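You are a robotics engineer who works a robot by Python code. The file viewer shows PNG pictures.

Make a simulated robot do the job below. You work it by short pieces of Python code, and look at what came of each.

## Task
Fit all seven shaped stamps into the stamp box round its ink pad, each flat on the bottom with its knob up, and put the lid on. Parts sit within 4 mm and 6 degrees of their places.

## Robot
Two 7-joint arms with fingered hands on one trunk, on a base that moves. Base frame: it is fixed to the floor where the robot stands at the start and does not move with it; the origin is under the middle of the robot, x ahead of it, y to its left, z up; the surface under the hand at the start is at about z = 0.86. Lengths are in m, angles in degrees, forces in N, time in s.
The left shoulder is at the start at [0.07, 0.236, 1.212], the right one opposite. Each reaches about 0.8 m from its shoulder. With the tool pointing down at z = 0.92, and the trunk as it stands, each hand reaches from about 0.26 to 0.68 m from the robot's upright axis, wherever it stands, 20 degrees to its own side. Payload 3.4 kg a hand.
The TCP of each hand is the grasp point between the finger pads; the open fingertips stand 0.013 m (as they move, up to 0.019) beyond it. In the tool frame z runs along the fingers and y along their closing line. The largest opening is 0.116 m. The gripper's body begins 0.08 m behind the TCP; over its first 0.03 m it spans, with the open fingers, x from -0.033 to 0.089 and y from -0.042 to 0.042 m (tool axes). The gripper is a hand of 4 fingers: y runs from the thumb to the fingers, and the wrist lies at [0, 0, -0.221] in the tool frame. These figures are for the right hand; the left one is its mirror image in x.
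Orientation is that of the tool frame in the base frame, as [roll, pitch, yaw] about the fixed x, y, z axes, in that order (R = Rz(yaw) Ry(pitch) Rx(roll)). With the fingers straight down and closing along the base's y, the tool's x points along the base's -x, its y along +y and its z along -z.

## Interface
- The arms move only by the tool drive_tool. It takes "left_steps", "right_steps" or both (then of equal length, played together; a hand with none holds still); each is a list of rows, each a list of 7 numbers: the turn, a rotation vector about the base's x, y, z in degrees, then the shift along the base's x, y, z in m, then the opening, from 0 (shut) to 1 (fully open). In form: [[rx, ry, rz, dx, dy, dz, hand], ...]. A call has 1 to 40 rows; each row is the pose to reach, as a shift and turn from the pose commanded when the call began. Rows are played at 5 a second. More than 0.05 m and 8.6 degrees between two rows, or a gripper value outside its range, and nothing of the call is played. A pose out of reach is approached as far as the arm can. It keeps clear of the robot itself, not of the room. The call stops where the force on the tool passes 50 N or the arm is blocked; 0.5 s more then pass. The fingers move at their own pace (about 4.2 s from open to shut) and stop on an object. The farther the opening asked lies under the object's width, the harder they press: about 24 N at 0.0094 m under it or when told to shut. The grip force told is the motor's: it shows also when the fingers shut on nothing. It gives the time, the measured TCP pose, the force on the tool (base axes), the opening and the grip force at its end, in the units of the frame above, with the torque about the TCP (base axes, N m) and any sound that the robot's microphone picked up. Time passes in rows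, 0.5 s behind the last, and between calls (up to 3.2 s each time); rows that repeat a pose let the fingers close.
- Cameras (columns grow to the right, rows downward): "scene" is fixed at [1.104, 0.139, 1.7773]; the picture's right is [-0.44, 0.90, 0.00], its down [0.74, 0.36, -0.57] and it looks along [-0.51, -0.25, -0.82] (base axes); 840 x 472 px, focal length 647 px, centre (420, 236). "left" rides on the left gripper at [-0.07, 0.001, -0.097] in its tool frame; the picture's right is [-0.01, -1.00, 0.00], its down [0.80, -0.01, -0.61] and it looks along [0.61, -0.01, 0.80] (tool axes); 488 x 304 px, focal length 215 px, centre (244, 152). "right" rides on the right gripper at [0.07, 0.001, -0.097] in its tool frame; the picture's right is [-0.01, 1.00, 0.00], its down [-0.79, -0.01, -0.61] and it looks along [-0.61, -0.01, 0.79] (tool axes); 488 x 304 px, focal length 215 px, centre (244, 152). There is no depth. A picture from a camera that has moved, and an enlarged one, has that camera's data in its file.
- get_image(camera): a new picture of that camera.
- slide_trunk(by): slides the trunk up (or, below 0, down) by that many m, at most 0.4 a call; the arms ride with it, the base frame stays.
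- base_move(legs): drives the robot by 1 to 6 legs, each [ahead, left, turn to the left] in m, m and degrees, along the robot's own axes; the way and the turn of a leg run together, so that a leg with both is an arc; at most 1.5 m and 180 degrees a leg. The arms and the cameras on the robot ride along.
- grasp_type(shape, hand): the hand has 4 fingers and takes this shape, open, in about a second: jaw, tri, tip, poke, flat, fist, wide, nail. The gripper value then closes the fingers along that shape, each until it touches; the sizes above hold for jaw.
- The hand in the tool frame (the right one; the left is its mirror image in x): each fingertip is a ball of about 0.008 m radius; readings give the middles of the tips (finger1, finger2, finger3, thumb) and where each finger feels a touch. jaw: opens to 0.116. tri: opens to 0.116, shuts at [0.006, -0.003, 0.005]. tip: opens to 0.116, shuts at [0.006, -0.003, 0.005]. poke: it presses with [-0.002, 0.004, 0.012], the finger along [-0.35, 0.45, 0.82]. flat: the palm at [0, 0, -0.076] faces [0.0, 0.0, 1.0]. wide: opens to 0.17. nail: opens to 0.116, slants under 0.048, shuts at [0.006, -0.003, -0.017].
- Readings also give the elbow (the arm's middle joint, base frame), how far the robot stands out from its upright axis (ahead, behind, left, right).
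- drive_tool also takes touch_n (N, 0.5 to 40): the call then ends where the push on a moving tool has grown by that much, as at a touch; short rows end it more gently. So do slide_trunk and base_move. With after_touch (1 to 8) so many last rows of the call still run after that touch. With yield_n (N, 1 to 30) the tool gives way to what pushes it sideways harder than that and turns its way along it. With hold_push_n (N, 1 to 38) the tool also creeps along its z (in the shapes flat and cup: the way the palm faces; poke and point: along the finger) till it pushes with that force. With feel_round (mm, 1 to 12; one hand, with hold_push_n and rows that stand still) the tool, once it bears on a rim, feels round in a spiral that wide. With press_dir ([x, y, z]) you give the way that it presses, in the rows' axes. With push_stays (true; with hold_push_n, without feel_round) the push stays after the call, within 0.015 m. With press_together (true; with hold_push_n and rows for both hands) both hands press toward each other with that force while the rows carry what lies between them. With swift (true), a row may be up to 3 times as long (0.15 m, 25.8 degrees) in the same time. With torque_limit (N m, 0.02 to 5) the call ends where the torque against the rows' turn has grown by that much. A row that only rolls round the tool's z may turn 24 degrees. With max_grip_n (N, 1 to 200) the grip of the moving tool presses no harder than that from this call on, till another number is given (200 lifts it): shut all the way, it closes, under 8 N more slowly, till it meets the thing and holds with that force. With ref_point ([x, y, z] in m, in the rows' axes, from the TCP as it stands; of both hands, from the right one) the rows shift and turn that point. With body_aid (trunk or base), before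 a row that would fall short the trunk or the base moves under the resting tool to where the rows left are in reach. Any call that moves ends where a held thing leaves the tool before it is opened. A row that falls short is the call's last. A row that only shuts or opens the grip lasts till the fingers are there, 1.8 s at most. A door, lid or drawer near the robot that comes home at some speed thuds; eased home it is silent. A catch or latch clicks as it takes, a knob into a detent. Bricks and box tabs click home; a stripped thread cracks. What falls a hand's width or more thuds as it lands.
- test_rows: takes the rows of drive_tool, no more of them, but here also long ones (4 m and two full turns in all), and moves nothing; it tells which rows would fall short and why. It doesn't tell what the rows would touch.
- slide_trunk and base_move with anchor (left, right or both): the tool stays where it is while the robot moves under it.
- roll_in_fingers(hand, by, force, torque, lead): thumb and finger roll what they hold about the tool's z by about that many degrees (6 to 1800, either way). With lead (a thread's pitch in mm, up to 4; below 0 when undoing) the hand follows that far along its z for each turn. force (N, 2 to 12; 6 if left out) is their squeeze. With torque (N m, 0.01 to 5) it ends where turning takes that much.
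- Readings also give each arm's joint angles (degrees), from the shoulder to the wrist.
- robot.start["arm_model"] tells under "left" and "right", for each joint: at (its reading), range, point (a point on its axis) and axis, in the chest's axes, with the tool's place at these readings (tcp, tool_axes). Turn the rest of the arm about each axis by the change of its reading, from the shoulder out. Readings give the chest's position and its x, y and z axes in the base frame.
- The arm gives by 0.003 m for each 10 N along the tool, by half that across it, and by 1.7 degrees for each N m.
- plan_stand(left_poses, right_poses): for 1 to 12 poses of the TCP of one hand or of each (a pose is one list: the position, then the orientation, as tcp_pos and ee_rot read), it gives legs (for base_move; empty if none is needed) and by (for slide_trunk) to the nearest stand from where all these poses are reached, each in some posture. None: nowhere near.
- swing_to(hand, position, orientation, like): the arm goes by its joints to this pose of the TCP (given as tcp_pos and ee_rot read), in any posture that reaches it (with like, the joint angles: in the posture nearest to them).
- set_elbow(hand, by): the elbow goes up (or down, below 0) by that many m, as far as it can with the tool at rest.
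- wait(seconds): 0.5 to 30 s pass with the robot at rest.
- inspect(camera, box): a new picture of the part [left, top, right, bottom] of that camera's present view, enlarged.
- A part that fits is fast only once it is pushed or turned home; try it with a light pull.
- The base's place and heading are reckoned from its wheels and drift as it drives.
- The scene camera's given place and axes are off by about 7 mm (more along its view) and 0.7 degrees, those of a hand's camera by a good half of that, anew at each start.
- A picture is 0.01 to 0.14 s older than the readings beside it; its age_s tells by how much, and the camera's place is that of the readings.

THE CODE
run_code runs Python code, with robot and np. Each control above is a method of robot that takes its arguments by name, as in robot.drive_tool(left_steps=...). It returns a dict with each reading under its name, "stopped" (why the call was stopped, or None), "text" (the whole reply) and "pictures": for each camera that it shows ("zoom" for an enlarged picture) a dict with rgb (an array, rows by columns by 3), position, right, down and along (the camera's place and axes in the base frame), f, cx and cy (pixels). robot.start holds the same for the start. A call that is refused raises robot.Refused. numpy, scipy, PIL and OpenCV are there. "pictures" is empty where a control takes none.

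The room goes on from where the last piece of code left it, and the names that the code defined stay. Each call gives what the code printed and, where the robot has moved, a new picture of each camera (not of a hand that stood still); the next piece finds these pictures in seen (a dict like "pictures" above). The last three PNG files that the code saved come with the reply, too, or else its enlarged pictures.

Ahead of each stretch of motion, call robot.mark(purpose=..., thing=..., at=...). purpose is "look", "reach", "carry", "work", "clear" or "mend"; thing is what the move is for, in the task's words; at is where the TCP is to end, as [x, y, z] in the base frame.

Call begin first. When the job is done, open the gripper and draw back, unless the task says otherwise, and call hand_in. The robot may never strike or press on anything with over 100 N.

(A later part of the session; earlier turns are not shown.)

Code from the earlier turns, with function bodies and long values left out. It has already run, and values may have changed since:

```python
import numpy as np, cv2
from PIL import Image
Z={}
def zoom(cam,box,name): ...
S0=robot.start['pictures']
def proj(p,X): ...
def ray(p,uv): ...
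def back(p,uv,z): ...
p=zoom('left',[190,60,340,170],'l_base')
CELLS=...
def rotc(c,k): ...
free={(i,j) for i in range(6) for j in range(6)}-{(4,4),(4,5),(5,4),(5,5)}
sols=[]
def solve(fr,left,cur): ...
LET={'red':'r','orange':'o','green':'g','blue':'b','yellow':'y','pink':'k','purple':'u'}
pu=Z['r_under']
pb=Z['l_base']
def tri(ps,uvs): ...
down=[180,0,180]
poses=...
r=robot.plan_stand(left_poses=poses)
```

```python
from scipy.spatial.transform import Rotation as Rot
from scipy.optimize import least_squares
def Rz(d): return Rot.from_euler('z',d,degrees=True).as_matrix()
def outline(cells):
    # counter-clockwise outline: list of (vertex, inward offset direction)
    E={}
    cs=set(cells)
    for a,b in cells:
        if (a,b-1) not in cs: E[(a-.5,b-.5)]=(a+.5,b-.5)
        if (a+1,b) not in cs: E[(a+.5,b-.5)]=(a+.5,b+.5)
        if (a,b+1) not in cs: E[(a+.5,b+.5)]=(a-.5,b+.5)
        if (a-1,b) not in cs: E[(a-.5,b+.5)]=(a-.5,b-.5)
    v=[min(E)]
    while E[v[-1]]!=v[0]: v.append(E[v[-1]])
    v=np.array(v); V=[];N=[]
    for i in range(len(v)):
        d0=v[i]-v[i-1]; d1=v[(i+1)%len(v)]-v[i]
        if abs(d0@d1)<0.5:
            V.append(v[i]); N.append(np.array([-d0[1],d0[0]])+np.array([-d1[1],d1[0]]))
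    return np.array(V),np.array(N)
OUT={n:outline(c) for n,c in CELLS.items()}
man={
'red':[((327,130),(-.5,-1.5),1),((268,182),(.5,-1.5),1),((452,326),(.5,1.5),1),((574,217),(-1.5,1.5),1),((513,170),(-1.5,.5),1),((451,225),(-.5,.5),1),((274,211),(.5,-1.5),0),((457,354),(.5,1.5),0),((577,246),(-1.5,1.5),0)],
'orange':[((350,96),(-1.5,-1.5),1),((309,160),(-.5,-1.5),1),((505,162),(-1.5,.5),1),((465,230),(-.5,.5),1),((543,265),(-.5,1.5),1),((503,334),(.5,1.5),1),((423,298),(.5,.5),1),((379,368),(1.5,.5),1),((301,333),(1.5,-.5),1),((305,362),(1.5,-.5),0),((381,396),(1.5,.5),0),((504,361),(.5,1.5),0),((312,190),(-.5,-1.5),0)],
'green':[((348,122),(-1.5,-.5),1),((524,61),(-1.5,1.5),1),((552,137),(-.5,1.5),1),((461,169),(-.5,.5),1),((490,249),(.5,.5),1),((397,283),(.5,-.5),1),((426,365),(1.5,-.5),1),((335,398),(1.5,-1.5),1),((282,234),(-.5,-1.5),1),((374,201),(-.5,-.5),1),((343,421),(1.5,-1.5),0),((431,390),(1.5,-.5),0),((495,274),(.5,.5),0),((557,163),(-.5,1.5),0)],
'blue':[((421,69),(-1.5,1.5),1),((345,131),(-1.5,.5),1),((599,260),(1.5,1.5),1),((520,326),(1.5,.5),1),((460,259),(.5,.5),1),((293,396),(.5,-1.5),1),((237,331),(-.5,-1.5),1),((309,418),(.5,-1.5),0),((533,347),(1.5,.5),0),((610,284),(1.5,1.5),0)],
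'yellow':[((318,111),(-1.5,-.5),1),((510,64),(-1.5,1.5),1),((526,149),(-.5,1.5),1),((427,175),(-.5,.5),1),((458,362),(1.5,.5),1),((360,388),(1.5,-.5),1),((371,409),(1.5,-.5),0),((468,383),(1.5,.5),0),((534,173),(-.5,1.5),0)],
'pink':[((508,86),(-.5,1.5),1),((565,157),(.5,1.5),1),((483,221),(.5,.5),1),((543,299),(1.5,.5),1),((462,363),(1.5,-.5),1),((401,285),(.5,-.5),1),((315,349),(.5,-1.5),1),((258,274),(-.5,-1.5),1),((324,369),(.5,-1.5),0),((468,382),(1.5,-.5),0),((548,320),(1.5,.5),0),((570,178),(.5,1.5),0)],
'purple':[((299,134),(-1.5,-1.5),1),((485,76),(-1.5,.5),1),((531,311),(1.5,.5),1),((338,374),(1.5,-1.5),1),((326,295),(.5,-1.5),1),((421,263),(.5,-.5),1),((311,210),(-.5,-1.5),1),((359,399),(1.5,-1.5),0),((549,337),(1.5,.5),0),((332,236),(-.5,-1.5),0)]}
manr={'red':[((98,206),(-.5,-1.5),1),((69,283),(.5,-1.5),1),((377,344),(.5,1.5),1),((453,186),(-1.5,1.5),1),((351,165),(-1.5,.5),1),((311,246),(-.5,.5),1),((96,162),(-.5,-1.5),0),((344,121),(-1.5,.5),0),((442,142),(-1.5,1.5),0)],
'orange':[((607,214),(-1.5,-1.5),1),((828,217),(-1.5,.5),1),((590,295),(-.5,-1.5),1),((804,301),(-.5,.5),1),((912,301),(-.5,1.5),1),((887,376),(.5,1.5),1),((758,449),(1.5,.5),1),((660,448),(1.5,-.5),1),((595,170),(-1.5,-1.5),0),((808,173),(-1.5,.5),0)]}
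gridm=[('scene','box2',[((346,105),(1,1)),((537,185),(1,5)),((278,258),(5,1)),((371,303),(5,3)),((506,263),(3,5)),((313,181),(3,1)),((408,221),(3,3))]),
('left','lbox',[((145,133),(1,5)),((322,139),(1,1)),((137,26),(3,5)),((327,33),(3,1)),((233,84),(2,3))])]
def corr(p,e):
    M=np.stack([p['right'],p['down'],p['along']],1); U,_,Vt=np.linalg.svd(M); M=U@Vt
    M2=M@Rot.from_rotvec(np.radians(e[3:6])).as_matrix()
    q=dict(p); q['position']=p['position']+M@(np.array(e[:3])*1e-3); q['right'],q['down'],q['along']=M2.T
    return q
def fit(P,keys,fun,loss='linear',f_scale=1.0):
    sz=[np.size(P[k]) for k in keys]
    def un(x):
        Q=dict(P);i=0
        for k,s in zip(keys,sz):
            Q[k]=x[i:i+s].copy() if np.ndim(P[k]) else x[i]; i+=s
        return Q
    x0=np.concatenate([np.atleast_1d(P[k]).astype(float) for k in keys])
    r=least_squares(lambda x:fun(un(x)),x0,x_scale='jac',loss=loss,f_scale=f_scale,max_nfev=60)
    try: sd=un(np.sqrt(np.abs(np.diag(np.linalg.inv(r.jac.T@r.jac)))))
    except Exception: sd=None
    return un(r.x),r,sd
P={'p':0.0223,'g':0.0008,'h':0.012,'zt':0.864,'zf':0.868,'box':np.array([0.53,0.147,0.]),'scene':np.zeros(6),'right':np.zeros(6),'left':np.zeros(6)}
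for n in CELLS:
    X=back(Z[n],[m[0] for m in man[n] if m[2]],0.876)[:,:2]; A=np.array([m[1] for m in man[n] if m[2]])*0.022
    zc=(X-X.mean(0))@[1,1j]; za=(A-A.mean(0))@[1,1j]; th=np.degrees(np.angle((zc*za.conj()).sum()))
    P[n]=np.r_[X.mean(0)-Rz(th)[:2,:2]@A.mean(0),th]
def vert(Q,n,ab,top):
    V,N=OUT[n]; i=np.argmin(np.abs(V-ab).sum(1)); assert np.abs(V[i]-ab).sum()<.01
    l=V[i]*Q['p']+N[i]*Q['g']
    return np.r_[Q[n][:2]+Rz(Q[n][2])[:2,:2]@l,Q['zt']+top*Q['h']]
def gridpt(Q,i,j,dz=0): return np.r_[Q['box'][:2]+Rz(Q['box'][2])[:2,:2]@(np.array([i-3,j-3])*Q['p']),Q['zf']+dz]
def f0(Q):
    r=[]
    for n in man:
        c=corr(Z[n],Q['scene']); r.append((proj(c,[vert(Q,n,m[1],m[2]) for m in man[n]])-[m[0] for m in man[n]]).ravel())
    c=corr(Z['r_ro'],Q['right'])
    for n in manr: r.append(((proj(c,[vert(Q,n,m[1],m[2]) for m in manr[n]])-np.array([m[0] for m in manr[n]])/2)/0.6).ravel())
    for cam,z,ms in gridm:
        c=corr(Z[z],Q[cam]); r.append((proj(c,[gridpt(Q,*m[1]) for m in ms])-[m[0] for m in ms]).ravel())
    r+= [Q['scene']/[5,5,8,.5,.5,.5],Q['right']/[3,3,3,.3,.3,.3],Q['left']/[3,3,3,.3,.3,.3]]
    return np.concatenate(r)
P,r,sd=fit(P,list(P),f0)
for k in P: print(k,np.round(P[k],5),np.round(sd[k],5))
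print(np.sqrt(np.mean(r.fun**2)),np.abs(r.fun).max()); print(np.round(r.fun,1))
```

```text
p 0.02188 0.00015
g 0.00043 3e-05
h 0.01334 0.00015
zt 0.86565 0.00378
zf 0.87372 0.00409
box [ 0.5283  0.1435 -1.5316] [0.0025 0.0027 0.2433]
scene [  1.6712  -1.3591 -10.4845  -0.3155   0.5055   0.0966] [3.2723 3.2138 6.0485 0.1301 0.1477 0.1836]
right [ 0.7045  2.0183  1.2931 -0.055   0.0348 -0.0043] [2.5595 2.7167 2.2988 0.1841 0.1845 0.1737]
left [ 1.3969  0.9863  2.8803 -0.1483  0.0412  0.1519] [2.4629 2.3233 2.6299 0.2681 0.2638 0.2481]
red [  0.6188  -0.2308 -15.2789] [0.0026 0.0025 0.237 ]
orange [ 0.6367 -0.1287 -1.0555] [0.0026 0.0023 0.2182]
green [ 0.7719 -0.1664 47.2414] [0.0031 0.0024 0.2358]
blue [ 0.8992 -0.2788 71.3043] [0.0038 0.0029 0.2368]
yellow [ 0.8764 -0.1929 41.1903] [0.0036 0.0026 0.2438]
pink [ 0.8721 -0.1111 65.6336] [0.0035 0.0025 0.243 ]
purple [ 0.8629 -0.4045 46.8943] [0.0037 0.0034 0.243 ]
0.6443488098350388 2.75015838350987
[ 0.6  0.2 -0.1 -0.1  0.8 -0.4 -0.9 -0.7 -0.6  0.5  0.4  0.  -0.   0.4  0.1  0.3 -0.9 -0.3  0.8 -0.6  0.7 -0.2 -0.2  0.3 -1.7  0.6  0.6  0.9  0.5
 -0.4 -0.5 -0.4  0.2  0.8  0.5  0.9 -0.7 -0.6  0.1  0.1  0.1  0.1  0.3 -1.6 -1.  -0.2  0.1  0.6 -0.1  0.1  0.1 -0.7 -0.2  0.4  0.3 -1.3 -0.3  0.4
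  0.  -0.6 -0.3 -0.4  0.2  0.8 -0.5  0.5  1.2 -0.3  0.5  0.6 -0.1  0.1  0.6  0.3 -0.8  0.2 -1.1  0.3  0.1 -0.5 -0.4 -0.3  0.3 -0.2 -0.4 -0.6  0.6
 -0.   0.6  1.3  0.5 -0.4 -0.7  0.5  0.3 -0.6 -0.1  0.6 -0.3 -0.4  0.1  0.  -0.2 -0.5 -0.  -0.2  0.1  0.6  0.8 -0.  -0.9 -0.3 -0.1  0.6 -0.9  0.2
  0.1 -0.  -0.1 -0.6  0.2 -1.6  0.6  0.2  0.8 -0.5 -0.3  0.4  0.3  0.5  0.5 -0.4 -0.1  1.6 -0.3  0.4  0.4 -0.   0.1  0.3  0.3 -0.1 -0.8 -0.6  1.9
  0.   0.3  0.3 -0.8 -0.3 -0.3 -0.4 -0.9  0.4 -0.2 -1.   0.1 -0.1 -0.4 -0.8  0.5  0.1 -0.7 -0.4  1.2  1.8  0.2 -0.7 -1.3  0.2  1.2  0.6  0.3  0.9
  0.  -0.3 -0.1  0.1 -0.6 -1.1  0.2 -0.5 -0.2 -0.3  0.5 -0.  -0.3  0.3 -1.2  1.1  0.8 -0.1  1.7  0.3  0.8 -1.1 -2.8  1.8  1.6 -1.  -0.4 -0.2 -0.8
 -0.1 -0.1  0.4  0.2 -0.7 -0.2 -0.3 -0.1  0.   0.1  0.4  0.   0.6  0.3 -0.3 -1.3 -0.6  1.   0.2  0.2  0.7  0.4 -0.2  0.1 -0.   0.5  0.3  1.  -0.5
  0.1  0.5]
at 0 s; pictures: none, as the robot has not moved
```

```python
AM=robot.start['arm_model']['right']
a_at=np.array(AM['at']); a_rng=np.array(AM['range']); a_pt=np.array(AM['point']); a_ax=np.array(AM['axis']); a_ax/=np.linalg.norm(a_ax,axis=1)[:,None]
a_R=np.array(AM['tool_axes']).T; a_tcp=np.array(AM['tcp'])
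def rod(a,t):
    K=np.array([[0,-a[2],a[1]],[a[2],0,-a[0]],[-a[1],a[0],0]]); return np.eye(3)+np.sin(t)*K+(1-np.cos(t))*K@K
def fk(q):
    R=np.eye(3);t=np.zeros(3);pts=[];axs=[]
    for i in range(7):
        pts.append(R@a_pt[i]+t); axs.append(R@a_ax[i])
        Ri=rod(a_ax[i],np.radians(q[i]-a_at[i])); t=t+R@(a_pt[i]-Ri@a_pt[i]); R=R@Ri
    return R@a_tcp+t,R@a_R,np.array(pts),np.array(axs)
def ik(pos,Rt,q0,it=60,mid=0.0):
    q=np.array(q0,float)
    for _ in range(it):
        p,R,pts,axs=fk(q)
        e=np.r_[pos-p,0.3*Rot.from_matrix(Rt@R.T).as_rotvec()]
        if np.linalg.norm(e)<2e-4 and _>3: break
        J=np.vstack([np.cross(axs,p-pts).T,0.3*axs.T])
        n=np.linalg.norm(e); 
        if n>0.05: e=e*0.05/n
        W=np.ones(7)
        for k in range(2):
            Jw=J*W; Ji=Jw.T@np.linalg.inv(Jw@Jw.T+1e-5*np.eye(6)); dq=Ji@e
            u=(q-a_rng.mean(1))/(np.diff(a_rng)[:,0]/2)
            dq+= W*((np.eye(7)-Ji@Jw)@(-mid*u**5))
            qn=q+np.clip(np.degrees(dq),-12,12); bad=(qn<a_rng[:,0]+1)|(qn>a_rng[:,1]-1)
            if not bad.any(): break
            W[bad]=0
        q=np.clip(qn,a_rng[:,0]+1,a_rng[:,1]-1)
    p,R,pts,axs=fk(q)
    return q,np.linalg.norm(np.r_[pos-p,0.3*Rot.from_matrix(Rt@R.T).as_rotvec()])
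RD=np.diag([-1.,1,-1])
def Rtool(psi): return Rz(psi)@RD
print(np.linalg.norm(a_pt[3]-a_pt[1]),np.linalg.norm(a_pt[5]-a_pt[3]))
for q4 in [2,10,20,30,40,50,60]:
    q=a_at.copy(); q[3]=q4; _,_,pts,_=fk(q); print(q4,np.linalg.norm(pts[5]-pts[1]))
SOL=sols[0]
def target(Q,n):
    (i,j),k=SOL[n]; return np.r_[gridpt(Q,i+.5,j+.5)[:2],Q['box'][2]+90*k]
for n in SOL: print(n,P[n],target(P,n),target(P,n)[2]-P[n][2])
for ps in [[[0.863,-0.405,0.89,180,0,180]],[[0.9,-0.28,0.89,180,0,180]],[[0.6,-0.28,0.89,180,0,180]]]:
    print(robot.plan_stand(right_poses=ps)['text'])
print(robot.test_rows(right_steps=[[0,0,0,dx,0.03,-0.215,1] for dx in np.arange(0.15,0.3,0.01)])['text'])
```

```text
0.2749848359455481 0.30479432409413404
2 0.5778477638013626
10 0.5797379200050515
20 0.5781395126931761
30 0.5721529015410446
40 0.5618240241118525
50 0.547232176361552
60 0.5284894727257722
pink [ 0.8721 -0.1111 65.6336] [ 0.4727  0.1121 -1.5317] -67.1652899426427
orange [ 0.6367 -0.1287 -1.0555] [ 0.4958  0.1553 88.4683] 89.52380419963303
purple [ 0.8629 -0.4045 46.8943] [ 0.4969  0.199  -1.5317] -48.42596827790852
green [ 0.7719 -0.1664 47.2414] [ 0.5165  0.1109 88.4683] 41.2269181521198
yellow [ 0.8764 -0.1929 41.1903] [ 0.5401  0.176  88.4683] 47.27807425616006
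blue [ 0.8992 -0.2788 71.3043] [  0.5602   0.1098 178.4683] 107.16404286376552
red [  0.6188  -0.2308 -15.2789] [ 0.5827  0.1311 -1.5317] 13.747254084053084
legs: [[0.375, -0.825, 0.0], [0.0, 0.0, 90.0]]
by: 0.0
legs: None
by: None
legs: [[0.075, 0.0, 0.0]]
by: 0.0
right hand would fall short: row 1, 2, 3, 4, 5, 6, 7, 8, 9, 10, 11, 12, 13, 14, 15 (row 1: joint 1, 2 at its end (1 is at the shoulder); short by 0.027 m and 0.0 degrees; no clear posture reaches the last pose from here; it does with the base 0.1 m ahead and 0.0 to the left; it does with the tool turned by [0.0, -30.0, 0.0] degrees about the base axes; with body_aid the robot looks for a place from which the rows are in reach)
right fingertips at the last pose, as now bent (base frame): [[0.663, -0.172, 0.886], [0.701, -0.172, 0.886], [0.701, -0.304, 0.886], [0.663, -0.304, 0.886]]
at 0 s; pictures: scene
```

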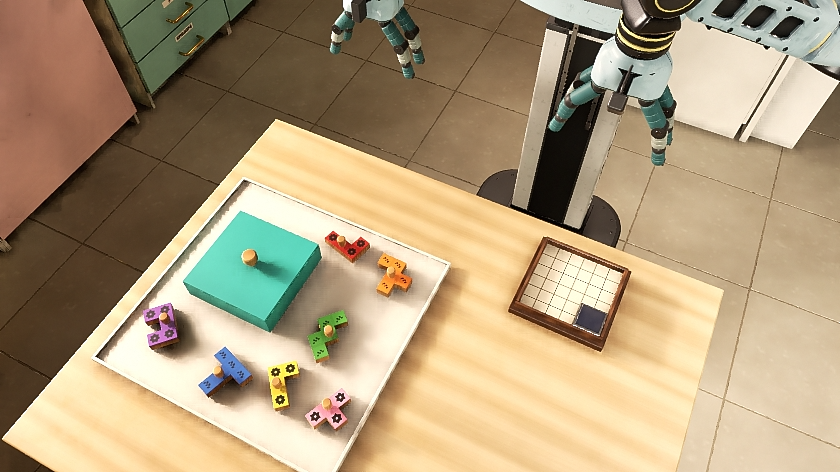

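```python
cl=corr(Z['l_base'],P['left']); cs_=corr(Z['s_base'],P['scene'])
for a,b in [((292,397),(536,388)),((305,432),(536,360)),((338,459),(518,331)),((645,435),(280,266)),((645,435),(313,258))]:
    print(tri([cl,cs_],[np.array(a)/2,np.array(b)]))
print(back(corr(S0['scene'],P['scene']),[[276,119],[723,290],[3,439]],0.861))
print(back(corr(S0['right'],P['right']),[[87,53],[488,53]],0.861))
for x in [0.64,0.68,0.72,0.76,0.8,0.84,0.87]:
    print(x,robot.plan_stand(right_poses=[[x,-0.15,0.89,180,0,180],[0.5,0.15,0.89,180,0,180]])['text'])
p=zoom('left',[212,70,262,110],'l_base2'); Image.fromarray(p['rgb']).resize((976,608),Image.LANCZOS).save('l_base2.png')
```

```text
(array([-0.0944,  0.191 ,  0.2533]), [array([ 0.8179, -0.3004]), array([1.4499, 0.013 ])])
(array([-0.1359,  0.1786,  0.2554]), [array([ 0.8877, -0.329 ]), array([1.5872, 0.0029])])
(array([-0.1655,  0.1441,  0.2624]), [array([ 0.978 , -0.2814]), array([1.6963, 0.1198])])
(array([-0.1668, -0.1883,  0.2158]), [array([0.564 , 0.4268]), array([0.569 , 0.9349])])
(array([ 0.0204, -0.1062,  0.4869]), [array([-2.1408, -1.8082]), array([-1.8383, -3.422 ])])
[[ 0.4072 -0.503   0.861 ]
 [ 0.4139  0.3684  0.861 ]
 [ 1.1088 -0.5077  0.861 ]]
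[[ 0.3993 -0.5018  0.861 ]
 [ 0.4045  0.0947  0.861 ]]
0.64 legs: [[0.075, 0.075, 0.0], [0.0, 0.0, 15.0]]
by: 0.0
0.68 legs: [[0.075, 0.0, 0.0], [0.0, 0.0, 30.0]]
by: 0.0
0.72 legs: [[0.075, 0.0, 0.0], [0.0, 0.0, 30.0]]
by: -0.1
0.76 legs: [[0.075, 0.0, 0.0], [0.0, 0.0, 60.0]]
by: 0.0
0.8 legs: [[0.075, -0.075, 0.0], [0.0, 0.0, 60.0]]
by: -0.1
0.84 legs: [[0.075, -0.075, 0.0], [0.0, 0.0, 60.0]]
by: -0.1
0.87 legs: None
by: None
l_base2 {'position': array([0.5583, 0.118 , 1.289 ]), 'right': array([ 0.0075, -1.    , -0.0001]), 'down': array([-0.7943, -0.006 ,  0.6074]), 'along': array([-0.6074, -0.0044, -0.7944]), 'f': 1630.6, 'cx': 297.2, 'cy': 623.2, 'age_s': 0.115, 'rgb': (304, 488, 3)}
at 0 s; pictures: scene, l_base2.png
```

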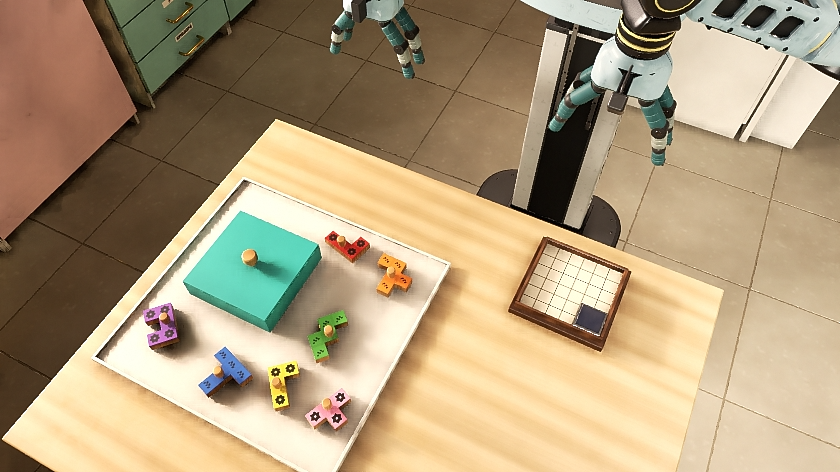

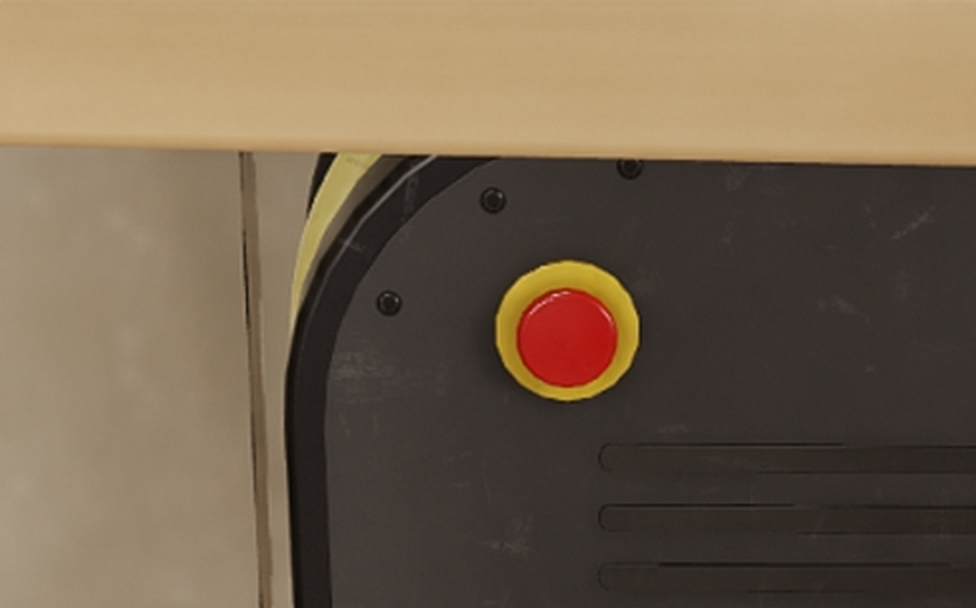

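```python
def rel(stand,x,y,z,psi):
    l=Rz(-stand[2])@np.array([x-stand[0],y-stand[1],0]); return np.array([l[0],l[1],z]),psi-stand[2]
t0=np.array(robot.start['right_tcp_pos'])
def trial(stand,wps,dz=0,verbose=True):
    rows=[];q=a_at.copy();last=(t0,0)
    for w in wps:
        p,ps=rel(stand,*w); p=p-[0,0,dz]
        rows.append([0,0,float(ps),*map(float,p-t0),1])
        for s in np.linspace(0,1,15)[1:]:
            q,e=ik(last[0]*(1-s)+p*s-[0.005,0,1.212],Rtool(last[1]*(1-s)+ps*s),q,mid=0.03)
        last=(p,ps)
        if verbose: print(np.round(w,3),np.round(q),round(e,4))
    return robot.test_rows(right_steps=rows)['text'].split('\n')[0]
for stand in [(0.115,-0.27,90),(0.115,-0.32,90)]:
  for n in ['purple','blue','red']:
    T=target(P,n); d=T[2]-P[n][2]; ps=90
    print(stand,n,trial(stand,[[*P[n][:2],0.97,ps-d],[*P[n][:2],0.895,ps-d],[*P[n][:2],0.99,ps-d],[*T[:2],0.96,ps],[*T[:2],0.90,ps]]))
```

```text
[  0.863  -0.404   0.97  138.426] [ 111.  135.  -76.   47. -121.   99.  -52.] 0.0
[  0.863  -0.404   0.895 138.426] [ 112.  135.  -93.   41. -110.   86.  -52.] 0.0
[  0.863  -0.404   0.99  138.426] [ 95. 136. -86.  47. -97.  93. -48.] 0.0
[ 0.497  0.199  0.96  90.   ] [-40. 132.  13.  97. -58.  56. 107.] 0.0
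[ 0.497  0.199  0.9   90.   ] [-51. 131.  16.  95. -62.  50. 109.] 0.0
(0.115, -0.27, 90) purple every row is in reach
[  0.899  -0.279   0.97  -17.164] [  61.  119. -105.   45.  -50.   74.  115.] 0.0
[  0.899  -0.279   0.895 -17.164] [  75.  113. -125.   39.  -46.   67.  112.] 0.0
[  0.899  -0.279   0.99  -17.164] [  57.  120. -101.   45.  -49.   75.  115.] 0.0
[ 0.56  0.11  0.96 90.  ] [ 35.  95. -43. 111. -89.  81. 108.] 0.0
[ 0.56  0.11  0.9  90.  ] [ 30.  92. -47. 109. -94.  73. 108.] 0.0
(0.115, -0.27, 90) blue every row is in reach
[ 0.619 -0.231  0.97  76.253] [109. 145. -94. 143. -92. 113.  97.] 0.1319
[ 0.619 -0.231  0.895 76.253] [109. 145. -94. 143. -92. 113.  95.] 0.1708
[ 0.619 -0.231  0.99  76.253] [109. 145. -94. 143. -92. 113.  97.] 0.1271
[ 0.583  0.131  0.96  90.   ] [ 100.   90. -106.  103.  -91.   85.  103.] 0.0
[ 0.583  0.131  0.9   90.   ] [  86.   88. -102.  101.  -93.   74.  103.] 0.0
(0.115, -0.27, 90) red right hand would fall short: row 1, 2, 3, 4 (row 1: joint 4 at its end (1 is at the shoulder); short by 0.277 m and 9.0 degrees; another posture of the arm reaches the last pose; with body_aid the robot looks for a place from which the rows are in reach)
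[  0.863  -0.404   0.97  138.426] [ 113.  136.  -81.   56. -119.  101.  -42.] 0.0
[  0.863  -0.404   0.895 138.426] [ 111.  136.  -98.   52. -107.   86.  -42.] 0.0
[  0.863  -0.404   0.99  138.426] [ 93. 137. -88.  56. -94.  92. -39.] 0.0
[ 0.497  0.199  0.96  90.   ] [ 87.  62. -92.  83. -91.  86. 111.] 0.0
[ 0.497  0.199  0.9   90.   ] [ 81.  60. -93.  80. -93.  78. 110.] 0.0
(0.115, -0.32, 90) purple every row is in reach
[  0.899  -0.279   0.97  -17.164] [ 53. 116. -99.  48. -48.  72. 121.] 0.0
[  0.899  -0.279   0.895 -17.164] [  59.  108. -117.   43.  -37.   63.  116.] 0.0
[  0.899  -0.279   0.99  -17.164] [ 44. 118. -96.  49. -42.  72. 119.] 0.0
[ 0.56  0.11  0.96 90.  ] [  25.   75.  -21.  100. -103.   97.  105.] 0.0
[ 0.56  0.11  0.9  90.  ] [  25.   75.  -31.   97. -104.   87.  105.] 0.0
(0.115, -0.32, 90) blue every row is in reach
[ 0.619 -0.231  0.97  76.253] [ 78. 145. -83. 138. -82.  83.  94.] 0.0872
[ 0.619 -0.231  0.895 76.253] [ 78. 145. -83. 137. -82.  83.  94.] 0.1331
[ 0.619 -0.231  0.99  76.253] [ 78. 145. -83. 138. -82.  83.  94.] 0.0828
[ 0.583  0.131  0.96  90.   ] [ 73.  79. -76.  91. -93.  87. 101.] 0.0
[ 0.583  0.131  0.9   90.   ] [ 67.  78. -79.  89. -95.  79. 101.] 0.0
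(0.115, -0.32, 90) red right hand would fall short: row 1, 2, 3, 4 (row 1: joint 4 at its end (1 is at the shoulder); short by 0.214 m and 7.0 degrees; another posture of the arm reaches the last pose; with body_aid the robot looks for a place from which the rows are in reach)
at 0 s; pictures: scene
```

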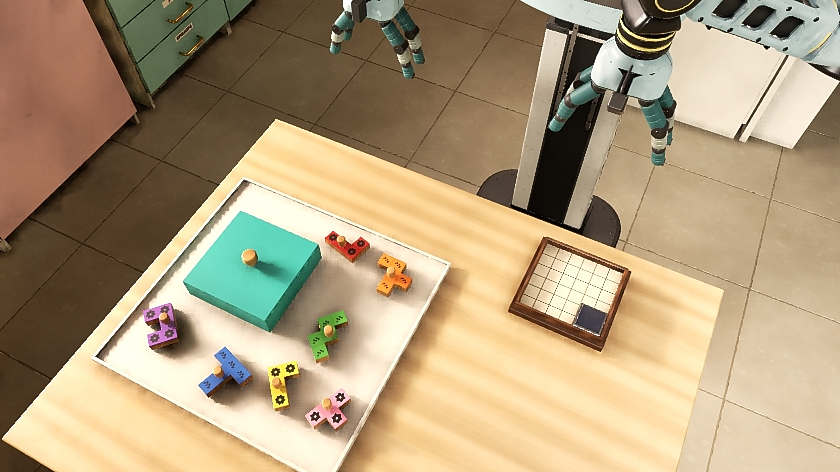

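```python
import time
def trial2(stand,wps,dz=0):
    rows=[]
    for w in wps:
        p,ps=rel(stand,*w); p=p-[0,0,dz]
        rows.append([0,0,float(ps),*map(float,p-t0),1])
    return robot.test_rows(right_steps=rows)['text'].split('\n')[0][:150]
def seq(names,ps=90):
    w=[]
    for n in names:
        if n=='lid':
            w+=[[0.715,-0.335,1.0,ps],[0.715,-0.335,0.93,ps],[0.715,-0.335,1.0,ps],[0.528,0.143,1.0,ps],[0.528,0.143,0.93,ps]];continue
        T=target(P,n); d=T[2]-P[n][2]
        w+=[[*P[n][:2],0.95,ps-d],[*P[n][:2],0.895,ps-d],[*P[n][:2],0.96,ps-d],[*T[:2],0.95,ps],[*T[:2],0.90,ps],[*T[:2],0.95,ps]]
    return w
t=time.time()
for stand in [(0.125,-0.45,90),(0.12,-0.40,90),(0.12,-0.36,90),(0.11,-0.35,80),(0.11,-0.30,80),(0.11,-0.25,80),(0.105,-0.25,72),(0.105,-0.2,72)]:
    print(stand)
    for names in [['red','orange','green'],['purple','blue'],['yellow','lid']]:
        print('   ',names,trial2(stand,seq(names)))
    if time.time()-t>100: break
print(time.time()-t)
```

```text
(0.125, -0.45, 90)
    ['red', 'orange', 'green'] right hand would fall short: row 10, 11, 12, 17 (row 10: joint 1, 2 at its end (1 is at the shoulder); short by 0.029 m and 7.0 degrees; another postu
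    ['purple', 'blue'] right hand would fall short: row 4, 5, 6 (row 4: the arm is stretched; short by 0.023 m and 2.0 degrees; another posture of the arm reaches the last p
    ['yellow', 'lid'] right hand would fall short: row 4, 5, 6 (row 4: the arm is stretched; short by 0.007 m and 1.0 degrees; another posture of the arm reaches the last p
(0.12, -0.4, 90)
    ['red', 'orange', 'green'] every row is in reach
    ['purple', 'blue'] every row is in reach
    ['yellow', 'lid'] right hand would fall short: row 7, 8, 9, 10 (row 7: joint 2 at its end (1 is at the shoulder); short by 0.057 m and 0.0 degrees; another posture of t
(0.12, -0.36, 90)
    ['red', 'orange', 'green'] every row is in reach
    ['purple', 'blue'] every row is in reach
    ['yellow', 'lid'] right hand would fall short: row 7, 8, 9, 10 (row 7: joint 2 at its end (1 is at the shoulder); short by 0.108 m and 0.0 degrees; another posture of t
(0.11, -0.35, 80)
    ['red', 'orange', 'green'] every row is in reach
    ['purple', 'blue'] every row is in reach
    ['yellow', 'lid'] every row is in reach
(0.11, -0.3, 80)
    ['red', 'orange', 'green'] every row is in reach
    ['purple', 'blue'] every row is in reach
    ['yellow', 'lid'] right hand would fall short: row 7, 8, 9 (row 7: joint 2 at its end (1 is at the shoulder); short by 0.055 m and 0.0 degrees; another posture of the a
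(0.11, -0.25, 80)
    ['red', 'orange', 'green'] right hand would fall short: row 1, 2, 3 (row 1: joint 4 at its end (1 is at the shoulder); short by 0.197 m and 1.0 degrees; another posture of the a
    ['purple', 'blue'] every row is in reach
    ['yellow', 'lid'] every row is in reach
(0.105, -0.25, 72)
    ['red', 'orange', 'green'] every row is in reach
    ['purple', 'blue'] every row is in reach
    ['yellow', 'lid'] every row is in reach
(0.105, -0.2, 72)
    ['red', 'orange', 'green'] every row is in reach
    ['purple', 'blue'] every row is in reach
    ['yellow', 'lid'] every row is in reach
20.41434907913208
at 0 s; pictures: scene
```

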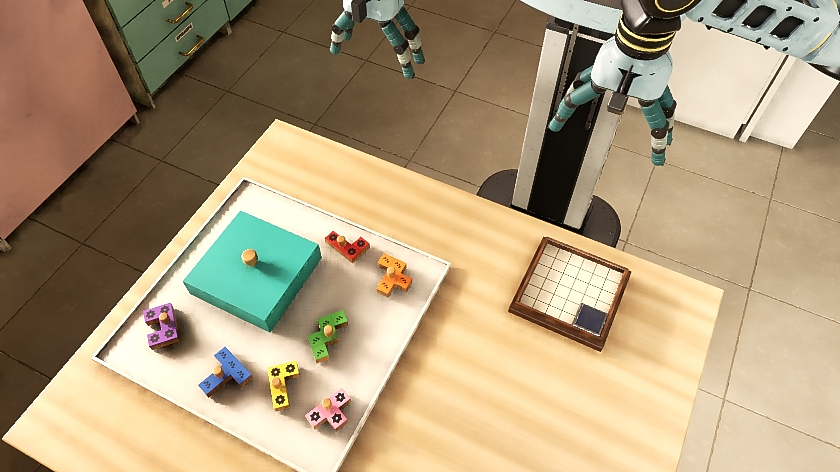

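```python
for stand in [(0.10,-0.27,73),(0.085,-0.27,73),(0.10,-0.29,75),(0.10,-0.25,70),(0.09,-0.29,70)]:
    print(stand)
    for names in [['red','orange','green'],['purple','blue'],['yellow','lid'],['blue','red'],['pink','orange']]:
        print('   ',names,trial2(stand,seq(names)))
print(back(S0['scene'],[[740,142],[820,147],[680,125]],0.0))
```

```text
(0.1, -0.27, 73)
    ['red', 'orange', 'green'] every row is in reach
    ['purple', 'blue'] every row is in reach
    ['yellow', 'lid'] every row is in reach
    ['blue', 'red'] every row is in reach
    ['pink', 'orange'] every row is in reach
(0.085, -0.27, 73)
    ['red', 'orange', 'green'] every row is in reach
    ['purple', 'blue'] every row is in reach
    ['yellow', 'lid'] every row is in reach
    ['blue', 'red'] every row is in reach
    ['pink', 'orange'] every row is in reach
(0.1, -0.29, 75)
    ['red', 'orange', 'green'] every row is in reach
    ['purple', 'blue'] every row is in reach
    ['yellow', 'lid'] every row is in reach
    ['blue', 'red'] every row is in reach
    ['pink', 'orange'] every row is in reach
(0.1, -0.25, 70)
    ['red', 'orange', 'green'] every row is in reach
    ['purple', 'blue'] every row is in reach
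    ['yellow', 'lid'] every row is in reach
    ['blue', 'red'] every row is in reach
    ['pink', 'orange'] every row is in reach
(0.09, -0.29, 70)
    ['red', 'orange', 'green'] every row is in reach
    ['purple', 'blue'] every row is in reach
    ['yellow', 'lid'] every row is in reach
    ['blue', 'red'] every row is in reach
    ['pink', 'orange'] right hand would fall short: row 2, 3, 10, 11, 12 (row 2: joint 1 at its end (1 is at the shoulder); short by 0.055 m and 0.0 degrees; another posture
[[-0.9028  0.4798  0.    ]
 [-1.0069  0.7496  0.    ]
 [-0.8919  0.2594  0.    ]]
at 0 s; pictures: scene
```

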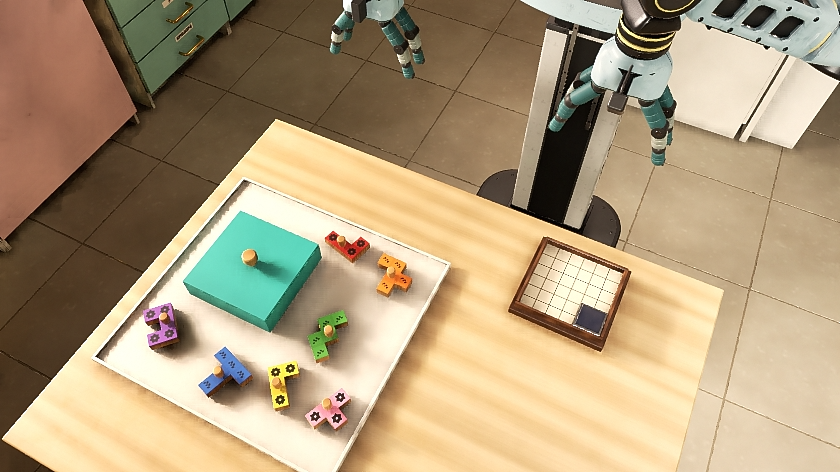

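```python
def grab(cam,box):
    return robot.inspect(camera=cam,box=[float(b) for b in box])['pictures']['zoom']
Z['boxA']=grab('scene',[505,230,637,304]); Z['boxB']=grab('scene',[505,280,637,354])
Z['lidA']=grab('scene',[180,205,326,287]); Z['lidB']=grab('scene',[180,255,326,337])
Z['r_far']=grab('right',[228,195,320,253]); Z['r_lid']=grab('right',[160,170,280,250])
for k in ['boxA','boxB','lidB']: Image.fromarray(Z[k]['rgb']).save(k+'.png')
```

```text
at 0 s; pictures: boxA.png, boxB.png, lidB.png
```

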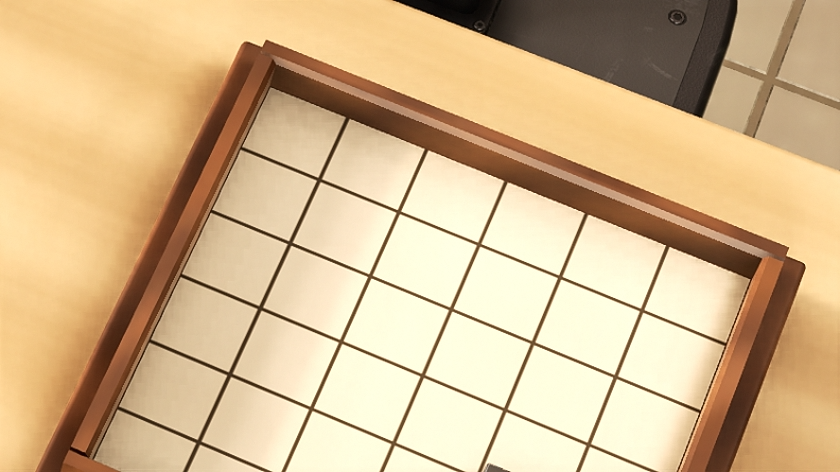

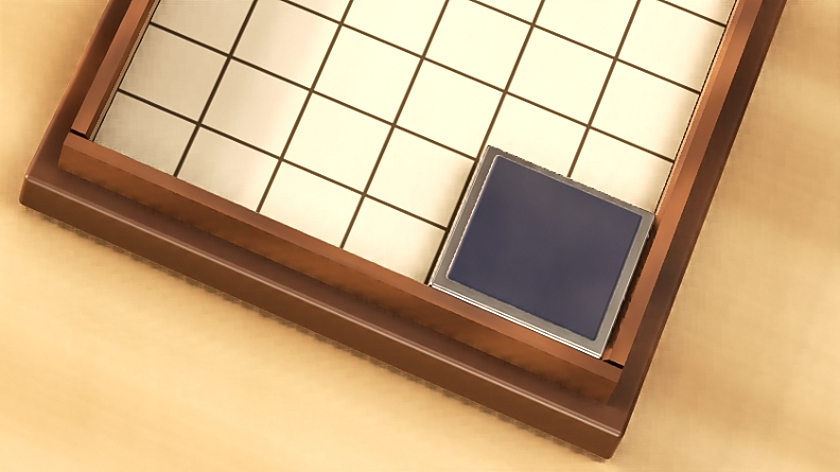

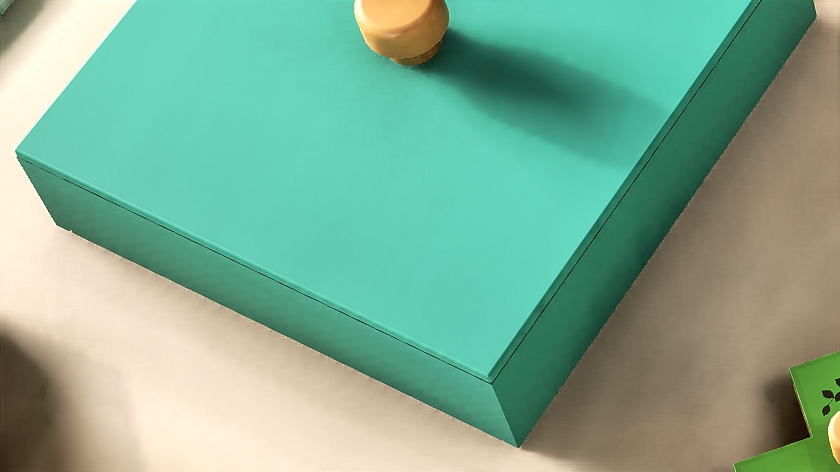

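```python
robot.mark(purpose='reach',thing='shaped stamps',at=[0.462,0.034,1.105])
R=robot.base_move(legs=[[-0.093,-0.2927,74]])
print(R['text'])
```

```text
time: 3.6
left_tcp_pos: [0.0973, 0.2239, 1.1928]
left_ee_rot: [179.9, -0.1, -102.6]
left_wrist_force: [-0.2, 0.3, -0.3]
left_moment: [-0.02, 0.04, -0.02]
left_finger_gap: 0.1161
left_finger_force: 0.0
left_shape: jaw
left_fingertips: [[-0.0188, 0.0655, 0.0051], [0.0198, 0.0657, 0.0046], [0.0188, -0.0654, 0.0051], [-0.0193, -0.065, 0.005]]
left_joint angles: [106.7, 27.7, -76.4, 81.0, -77.8, 113.0, -32.4]
left_elbow: [-0.1583, 0.1002, 1.293]
right_tcp_pos: [0.4546, 0.0474, 1.1058]
right_ee_rot: [179.9, -0.1, -102.6]
right_wrist_force: [0.6, 0.2, 0.4]
right_moment: [-0.04, 0.05, -0.01]
right_finger_gap: 0.1162
right_finger_force: 0.1
right_shape: jaw
right_fingertips: [[0.0181, 0.0661, 0.0045], [-0.0191, 0.0662, 0.0047], [-0.0189, -0.0667, 0.0056], [0.0196, -0.0656, 0.0053]]
right_joint angles: [-13.3, 132.4, 22.2, 119.2, -51.3, 74.3, 127.2]
right_elbow: [0.5593, -0.2362, 1.3941]
trunk travel left (down, up): [-0.719, 0.221]
robot x, y, heading: [0.1024, -0.2792, 77.4]
stands out: [0.583, 0.263, 0.408, 0.51]
chest position: [0.1076, -0.2753, 1.2115]
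chest axes: [[0.2178, 0.976, -0.0023], [-0.976, 0.2178, 0.0016], [0.0021, 0.0019, 1.0]]
cut short: leg 1
at 4 s; pictures: scene, right, left
```

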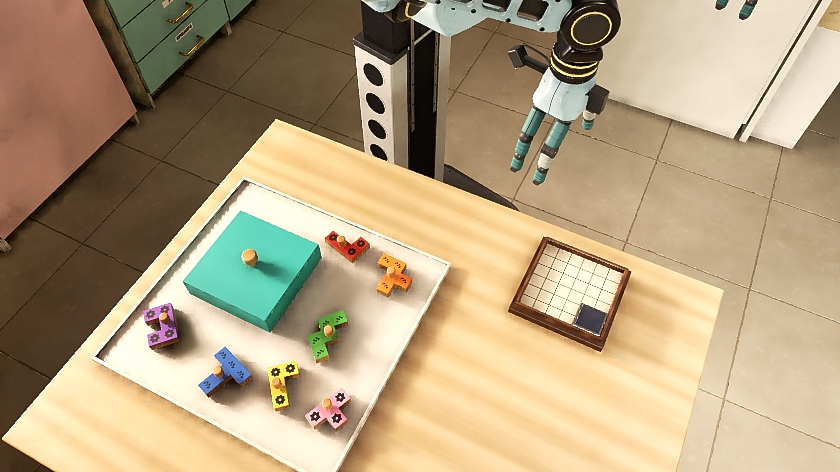

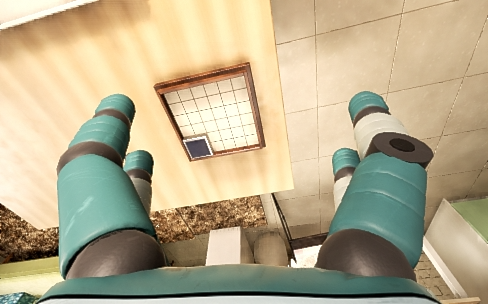

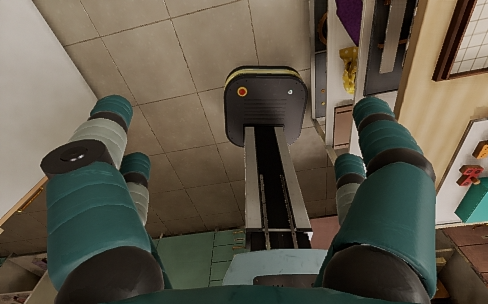

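```python
print(R['stopped'])
Z['v1']=grab('right',[140,55,280,165]); Z['v1full']=seen['right']
Image.fromarray(Z['v1']['rgb']).resize((976,608),Image.LANCZOS).save('a.png')
p=grab('left',[200,50,360,170]); Image.fromarray(p['rgb']).resize((976,608),Image.LANCZOS).save('b.png')
p=grab('scene',[470,30,650,200]); Z['s_hand1']=p; Image.fromarray(p['rgb']).save('c.png')
print(proj(corr(Z['v1'],P['right']),[gridpt(P,1,1),gridpt(P,1,5),gridpt(P,5,1),gridpt(P,3,3)])*2)
print({k:v for k,v in Z['v1'].items() if k!='rgb'})
```

```text
None
[[610.9876 191.8654]
 [673.0267 444.4393]
 [322.2198 250.2875]
 [507.4352 352.7937]]
{'position': array([ 0.4376, -0.021 ,  1.2034]), 'right': array([-0.9737,  0.2279,  0.0027]), 'down': array([0.1832, 0.7757, 0.6039]), 'along': array([ 0.1354,  0.5886, -0.7971]), 'f': 593.0, 'cx': 338.0, 'cy': 268.1, 'age_s': 0.119}
at 4 s; pictures: a.png, b.png, c.png
```

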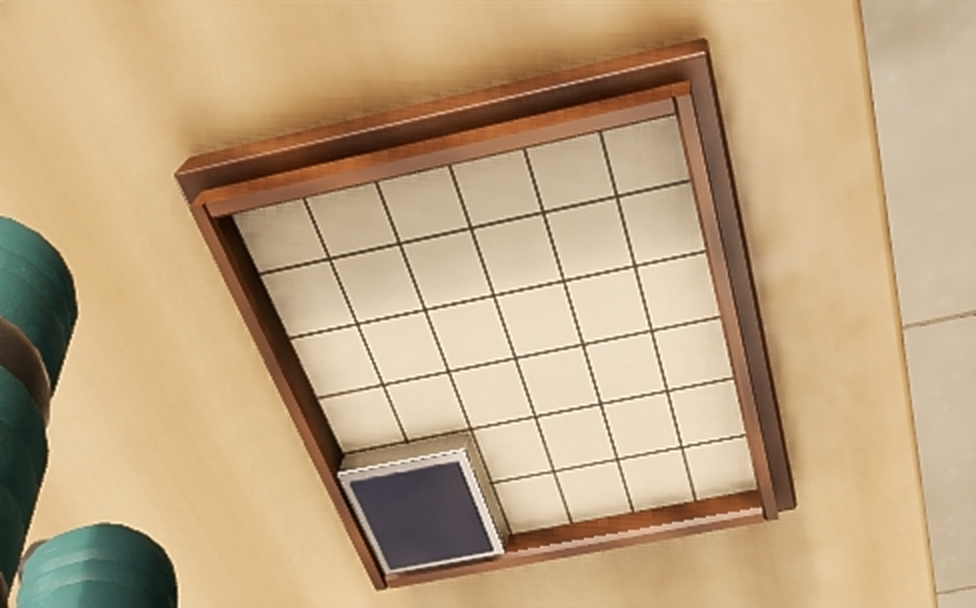

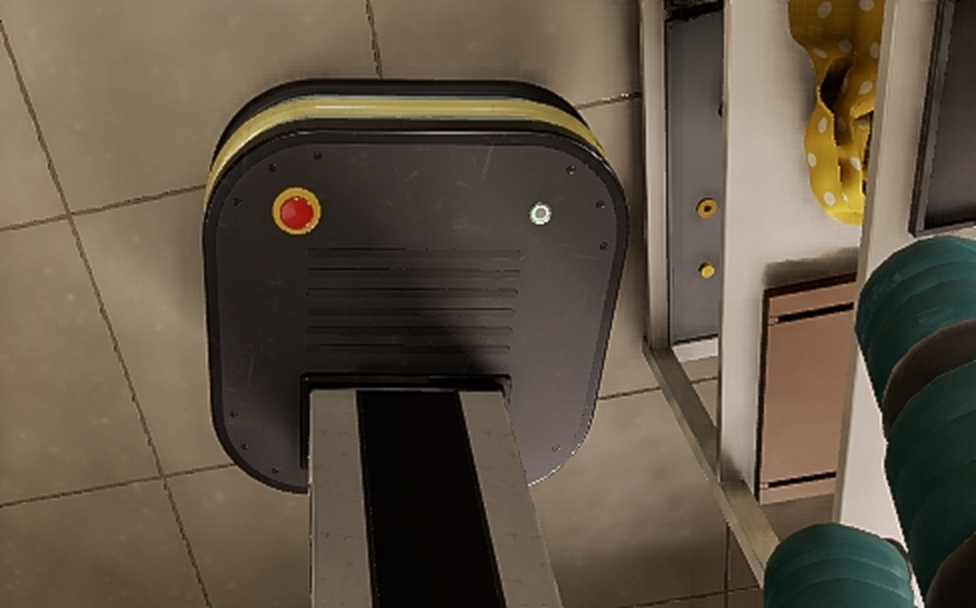

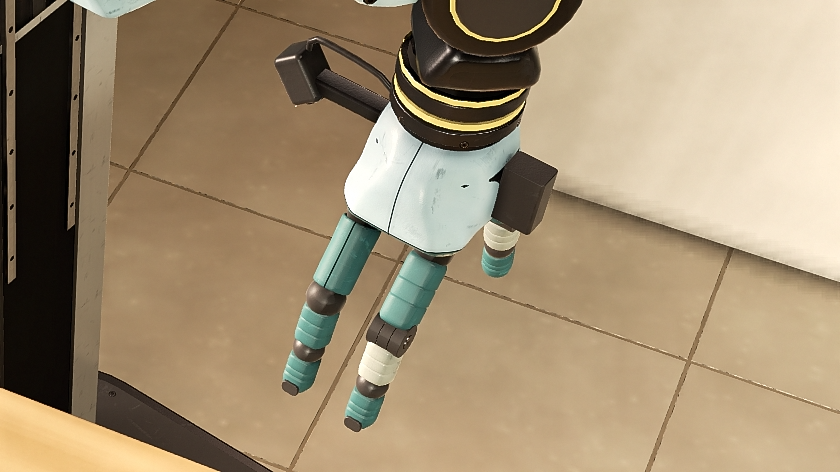

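```python
from scipy.ndimage import map_coordinates, gaussian_filter1d
def samp(img,uv):
    return np.stack([map_coordinates(img[...,c],[uv[...,1]-.5,uv[...,0]-.5],order=1,mode='nearest') for c in range(3)],-1)
def camof(Q,p,cam,old=False,key=None):
    e=np.array(Q[cam],float)
    if key is not None and ('n_'+key) in Q: e=e+Q['n_'+key]
    c=corr(p,e)
    if old or cam=='scene':
        Ro=Rz(Q['odo'][2]); c0=np.array([0.6,0,0])
        c['position']=Ro@(c['position']-c0)+c0+np.r_[Q['odo'][:2]*1e-3,0]
        for k in ['right','down','along']: c[k]=Ro@c[k]
    return c
def pose_of(Q,name):
    v=Q[name]
    if len(v)==6: return Rz(v[2])@Rot.from_rotvec(np.radians([v[4],v[5],0])).as_matrix(),np.array([v[0],v[1],v[3]])
    return Rz(v[2]),np.array([v[0],v[1],Q['zf'] if (name.startswith('box') or name.endswith('_in')) else Q['zt']])
def locpts(Q,L): # L: a,b,na,nb,top
    return np.c_[L[:,:2]*Q['p']+L[:,2:4]*Q['g'],L[:,4]*Q['h']]
def world(Q,name,L):
    Rm,t=pose_of(Q,name); return locpts(Q,L)@Rm.T+t
def grid_samples():
    L=[];D=[]
    for k in range(1,6):
        for c in range(6):
            for s in [.25,.42,.58,.75]:
                t=c+s
                if k>=4 and t>3.6: continue
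                if t<.4 or t>5.6: continue
                L.append([k-3,t-3,0,0,0]);D.append([1,0,0]); L.append([t-3,k-3,0,0,0]);D.append([0,1,0])
    return np.array(L),np.array(D,float)
def edge_samples(n,per=6,top=1):
    V,N=OUT[n];L=[];D=[]
    for i in range(len(V)):
        j=(i+1)%len(V); d=V[j]-V[i]; ln=np.abs(d).sum(); d=d/ln
        for s in (np.arange(int(round(ln*per)))+.5)/per/ln:
            L.append([*(V[i]*(1-s)+V[j]*s),*(N[i]*(1-s)+N[j]*s),top]); D.append([d[1],-d[0],0])
    return np.array(L),np.array(D,float)
def profiles(c,X,Dw,rng,Tw=None):
    if Tw is None: Tw=np.cross([0,0,1.],Dw)
    uv=proj(c,X); tg=proj(c,X+1e-3*Tw)-uv; nn=np.c_[tg[:,1],-tg[:,0]]; nn/=np.linalg.norm(nn,axis=1)[:,None]
    sc=((proj(c,X+1e-3*Dw)-uv)*nn).sum(1); nn*=np.sign(sc)[:,None]; sc=np.abs(sc)
    ppm=c['f']/((X-c['position'])@c['along'])*1e-3
    w=max(rng*np.median(ppm),2.0); s=np.arange(-w-4,w+4.01,.25)
    H,W=c['rgb'].shape[:2]
    ok=(uv[:,0]>w+3)&(uv[:,0]<W-w-3)&(uv[:,1]>w+3)&(uv[:,1]<H-w-3)&(ppm>0)
    pr=samp(c['rgb'].astype(float),uv[:,None]+s[None,:,None]*nn[:,None])
    return uv,nn,ppm,w,s,ok,pr
def det_grid(Q,c,rng=1.5,name='box',skip=None):
    L,D=grid_samples(); Rm,_=pose_of(Q,name); X=world(Q,name,L)
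    uv,nn,ppm,w,s,ok,pr=profiles(c,X,D@Rm.T,rng+1.2); out=[]
    for i in np.where(ok)[0]:
        g=gaussian_filter1d(pr[i].mean(1),max(1.5,ppm[i]*.25*4)); m=np.abs(s)<=max(rng*ppm[i],1.5)
        k=np.where(m)[0][np.argmin(g[m])]; o=int(max(2.5,1.2*ppm[i])*4)
        if k-o<0 or k+o>=len(s): continue
        a,b=g[k-o],g[k+o]
        sat=lambda v:(v.max()-v.min())/max(v.max(),1)
        if min(a,b)-g[k]<0.25*min(a,b) or abs(a-b)>0.12*max(a,b) or min(a,b)<70 or max(sat(pr[i,k-o]),sat(pr[i,k+o]))>0.33: continue
        ww=np.clip(np.linspace(a,b,2*o+1)-g[k-o:k+o+1]-0.25*(min(a,b)-g[k]),0,None); s0=(ww*s[k-o:k+o+1]).sum()/ww.sum()
        out.append([*L[i],*(uv[i]+s0*nn[i]),*nn[i],ppm[i]])
    return np.array(out).reshape(-1,10)
HUE={'red':(2,12,.5),'orange':(33,13,.55),'green':(105,28,.25),'blue':(217,18,.3),'yellow':(53,11,.45),'pink':(352,18,.12),'purple':(295,25,.25)}
def iscol(n,rgb):
    h=cv2.cvtColor((np.atleast_2d(rgb)[None]/255).astype(np.float32),cv2.COLOR_RGB2HSV)[0]
    return (np.abs((h[:,0]-HUE[n][0]+180)%360-180)<HUE[n][1])&(h[:,1]>HUE[n][2])&(h[:,2]>.15)
def det_piece(Q,c,n,name=None,rng=1.5):
    name=name or n
    L,D=edge_samples(n); Rm,t=pose_of(Q,name); X=world(Q,name,L)
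    uv,nn,ppm,w,s,ok,pr=profiles(c,X,D@Rm.T,rng); out=[]
    # hide what the knob covers
    for hz in np.linspace(0.002,0.024,8):
        d=c['position']-X; Y=X+d*(hz/d[:,2])[:,None]; ok&=np.linalg.norm(Y[:,:2]-t[:2],axis=1)>0.0095
    for i in np.where(ok)[0]:
        g=np.linalg.norm(gaussian_filter1d(pr[i],3,axis=0,order=1),axis=1)*4
        cand=[k for k in range(14,len(s)-14) if g[k]>=g[k-1] and g[k]>g[k+1] and g[k]>7]
        best=None
        for k in cand:
            a,b=pr[i,k-12],pr[i,k+12]
            if not iscol(n,a)[0]: continue
            if n in('orange','yellow') and a.max()<130: continue
            sc=np.linalg.norm(a-b)
            if sc>30 and (best is None or g[k]>best[0]*1.3): best=(g[k],k)
        if best is None: continue
        k=best[1]; s0=s[k]+.25*.5*(g[k-1]-g[k+1])/(g[k-1]-2*g[k]+g[k+1])
        out.append([*L[i],*(uv[i]+s0*nn[i]),*nn[i],ppm[i]])
    return np.array(out).reshape(-1,10)
def resid(Q,c,name,O): # mm
    if len(O)==0: return np.zeros(0)
    return ((proj(c,world(Q,name,O[:,:5]))-O[:,5:7])*O[:,7:9]).sum(1)/O[:,9]
def overlay(Q,c,items,fn,obs=(),sc=2):
    im=cv2.resize(c['rgb'],None,fx=sc,fy=sc,interpolation=cv2.INTER_CUBIC)
    def ln(X,col):
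        cv2.polylines(im,[np.round((proj(c,X)*sc-.5)*16).astype(np.int32)],False,col,1,cv2.LINE_AA,4)
    for n,name in items:
        if n=='box':
            for k in range(7):
                ln(world(Q,name,np.array([[k-3,-3,0,0,0],[k-3,3,0,0,0.]])),(0,255,255)); ln(world(Q,name,np.array([[-3,k-3,0,0,0],[3,k-3,0,0,0.]])),(0,255,255))
        else:
            V,N=OUT[n]; L=np.c_[V,N,np.ones(len(V))]; ln(world(Q,name,np.r_[L,L[:1]]),(255,255,255))
    for O in obs:
        for u in O[:,5:7]: cv2.circle(im,tuple(np.round((u*sc-.5)*16).astype(int).tolist()),24,(255,0,0),-1,cv2.LINE_AA,4)
    Image.fromarray(im).save(fn)
P['odo']=np.zeros(3)
mv=[((628,195),(1,1)),((683,446),(1,5)),((331,258),(5,1)),((516,357),(3,3))]
P,r,sd=fit(P,['odo'],lambda Q:(proj(corr(Z['v1'],Q['right']),[Rz(Q['odo'][2])@(gridpt(Q,*m[1])-[.6,0,0])+[.6+Q['odo'][0]*1e-3,Q['odo'][1]*1e-3,0] for m in mv])-np.array([m[0] for m in mv])/2).ravel())
print(P['odo'],r.fun)
for n in list(CELLS)+['box']:
    P[n]=np.r_[Rz(P['odo'][2])[:2,:2]@(P[n][:2]-[.6,0])+[.6,0]+P['odo'][:2]*1e-3,P[n][2]+P['odo'][2]]
R=robot.grasp_type(shape='tri',hand='right'); print(R['right_fingertips'],R['right_finger_gap'],R['right_tcp_pos'],R['right_ee_rot'])
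```

```text
[-2.556   2.2939  0.1535] [-2.8472  0.6063  0.2088  0.7912  1.5723 -1.4478  1.2444 -0.1535]
[[0.0181, 0.0661, 0.0045], [-0.0191, 0.0662, 0.0047], [-0.0189, -0.0667, 0.0056], [0.0196, -0.0656, 0.0053]] 0.1162 [0.4533, 0.0475, 1.1056] [179.9, -0.1, -102.6]
at 4 s; pictures: scene
```

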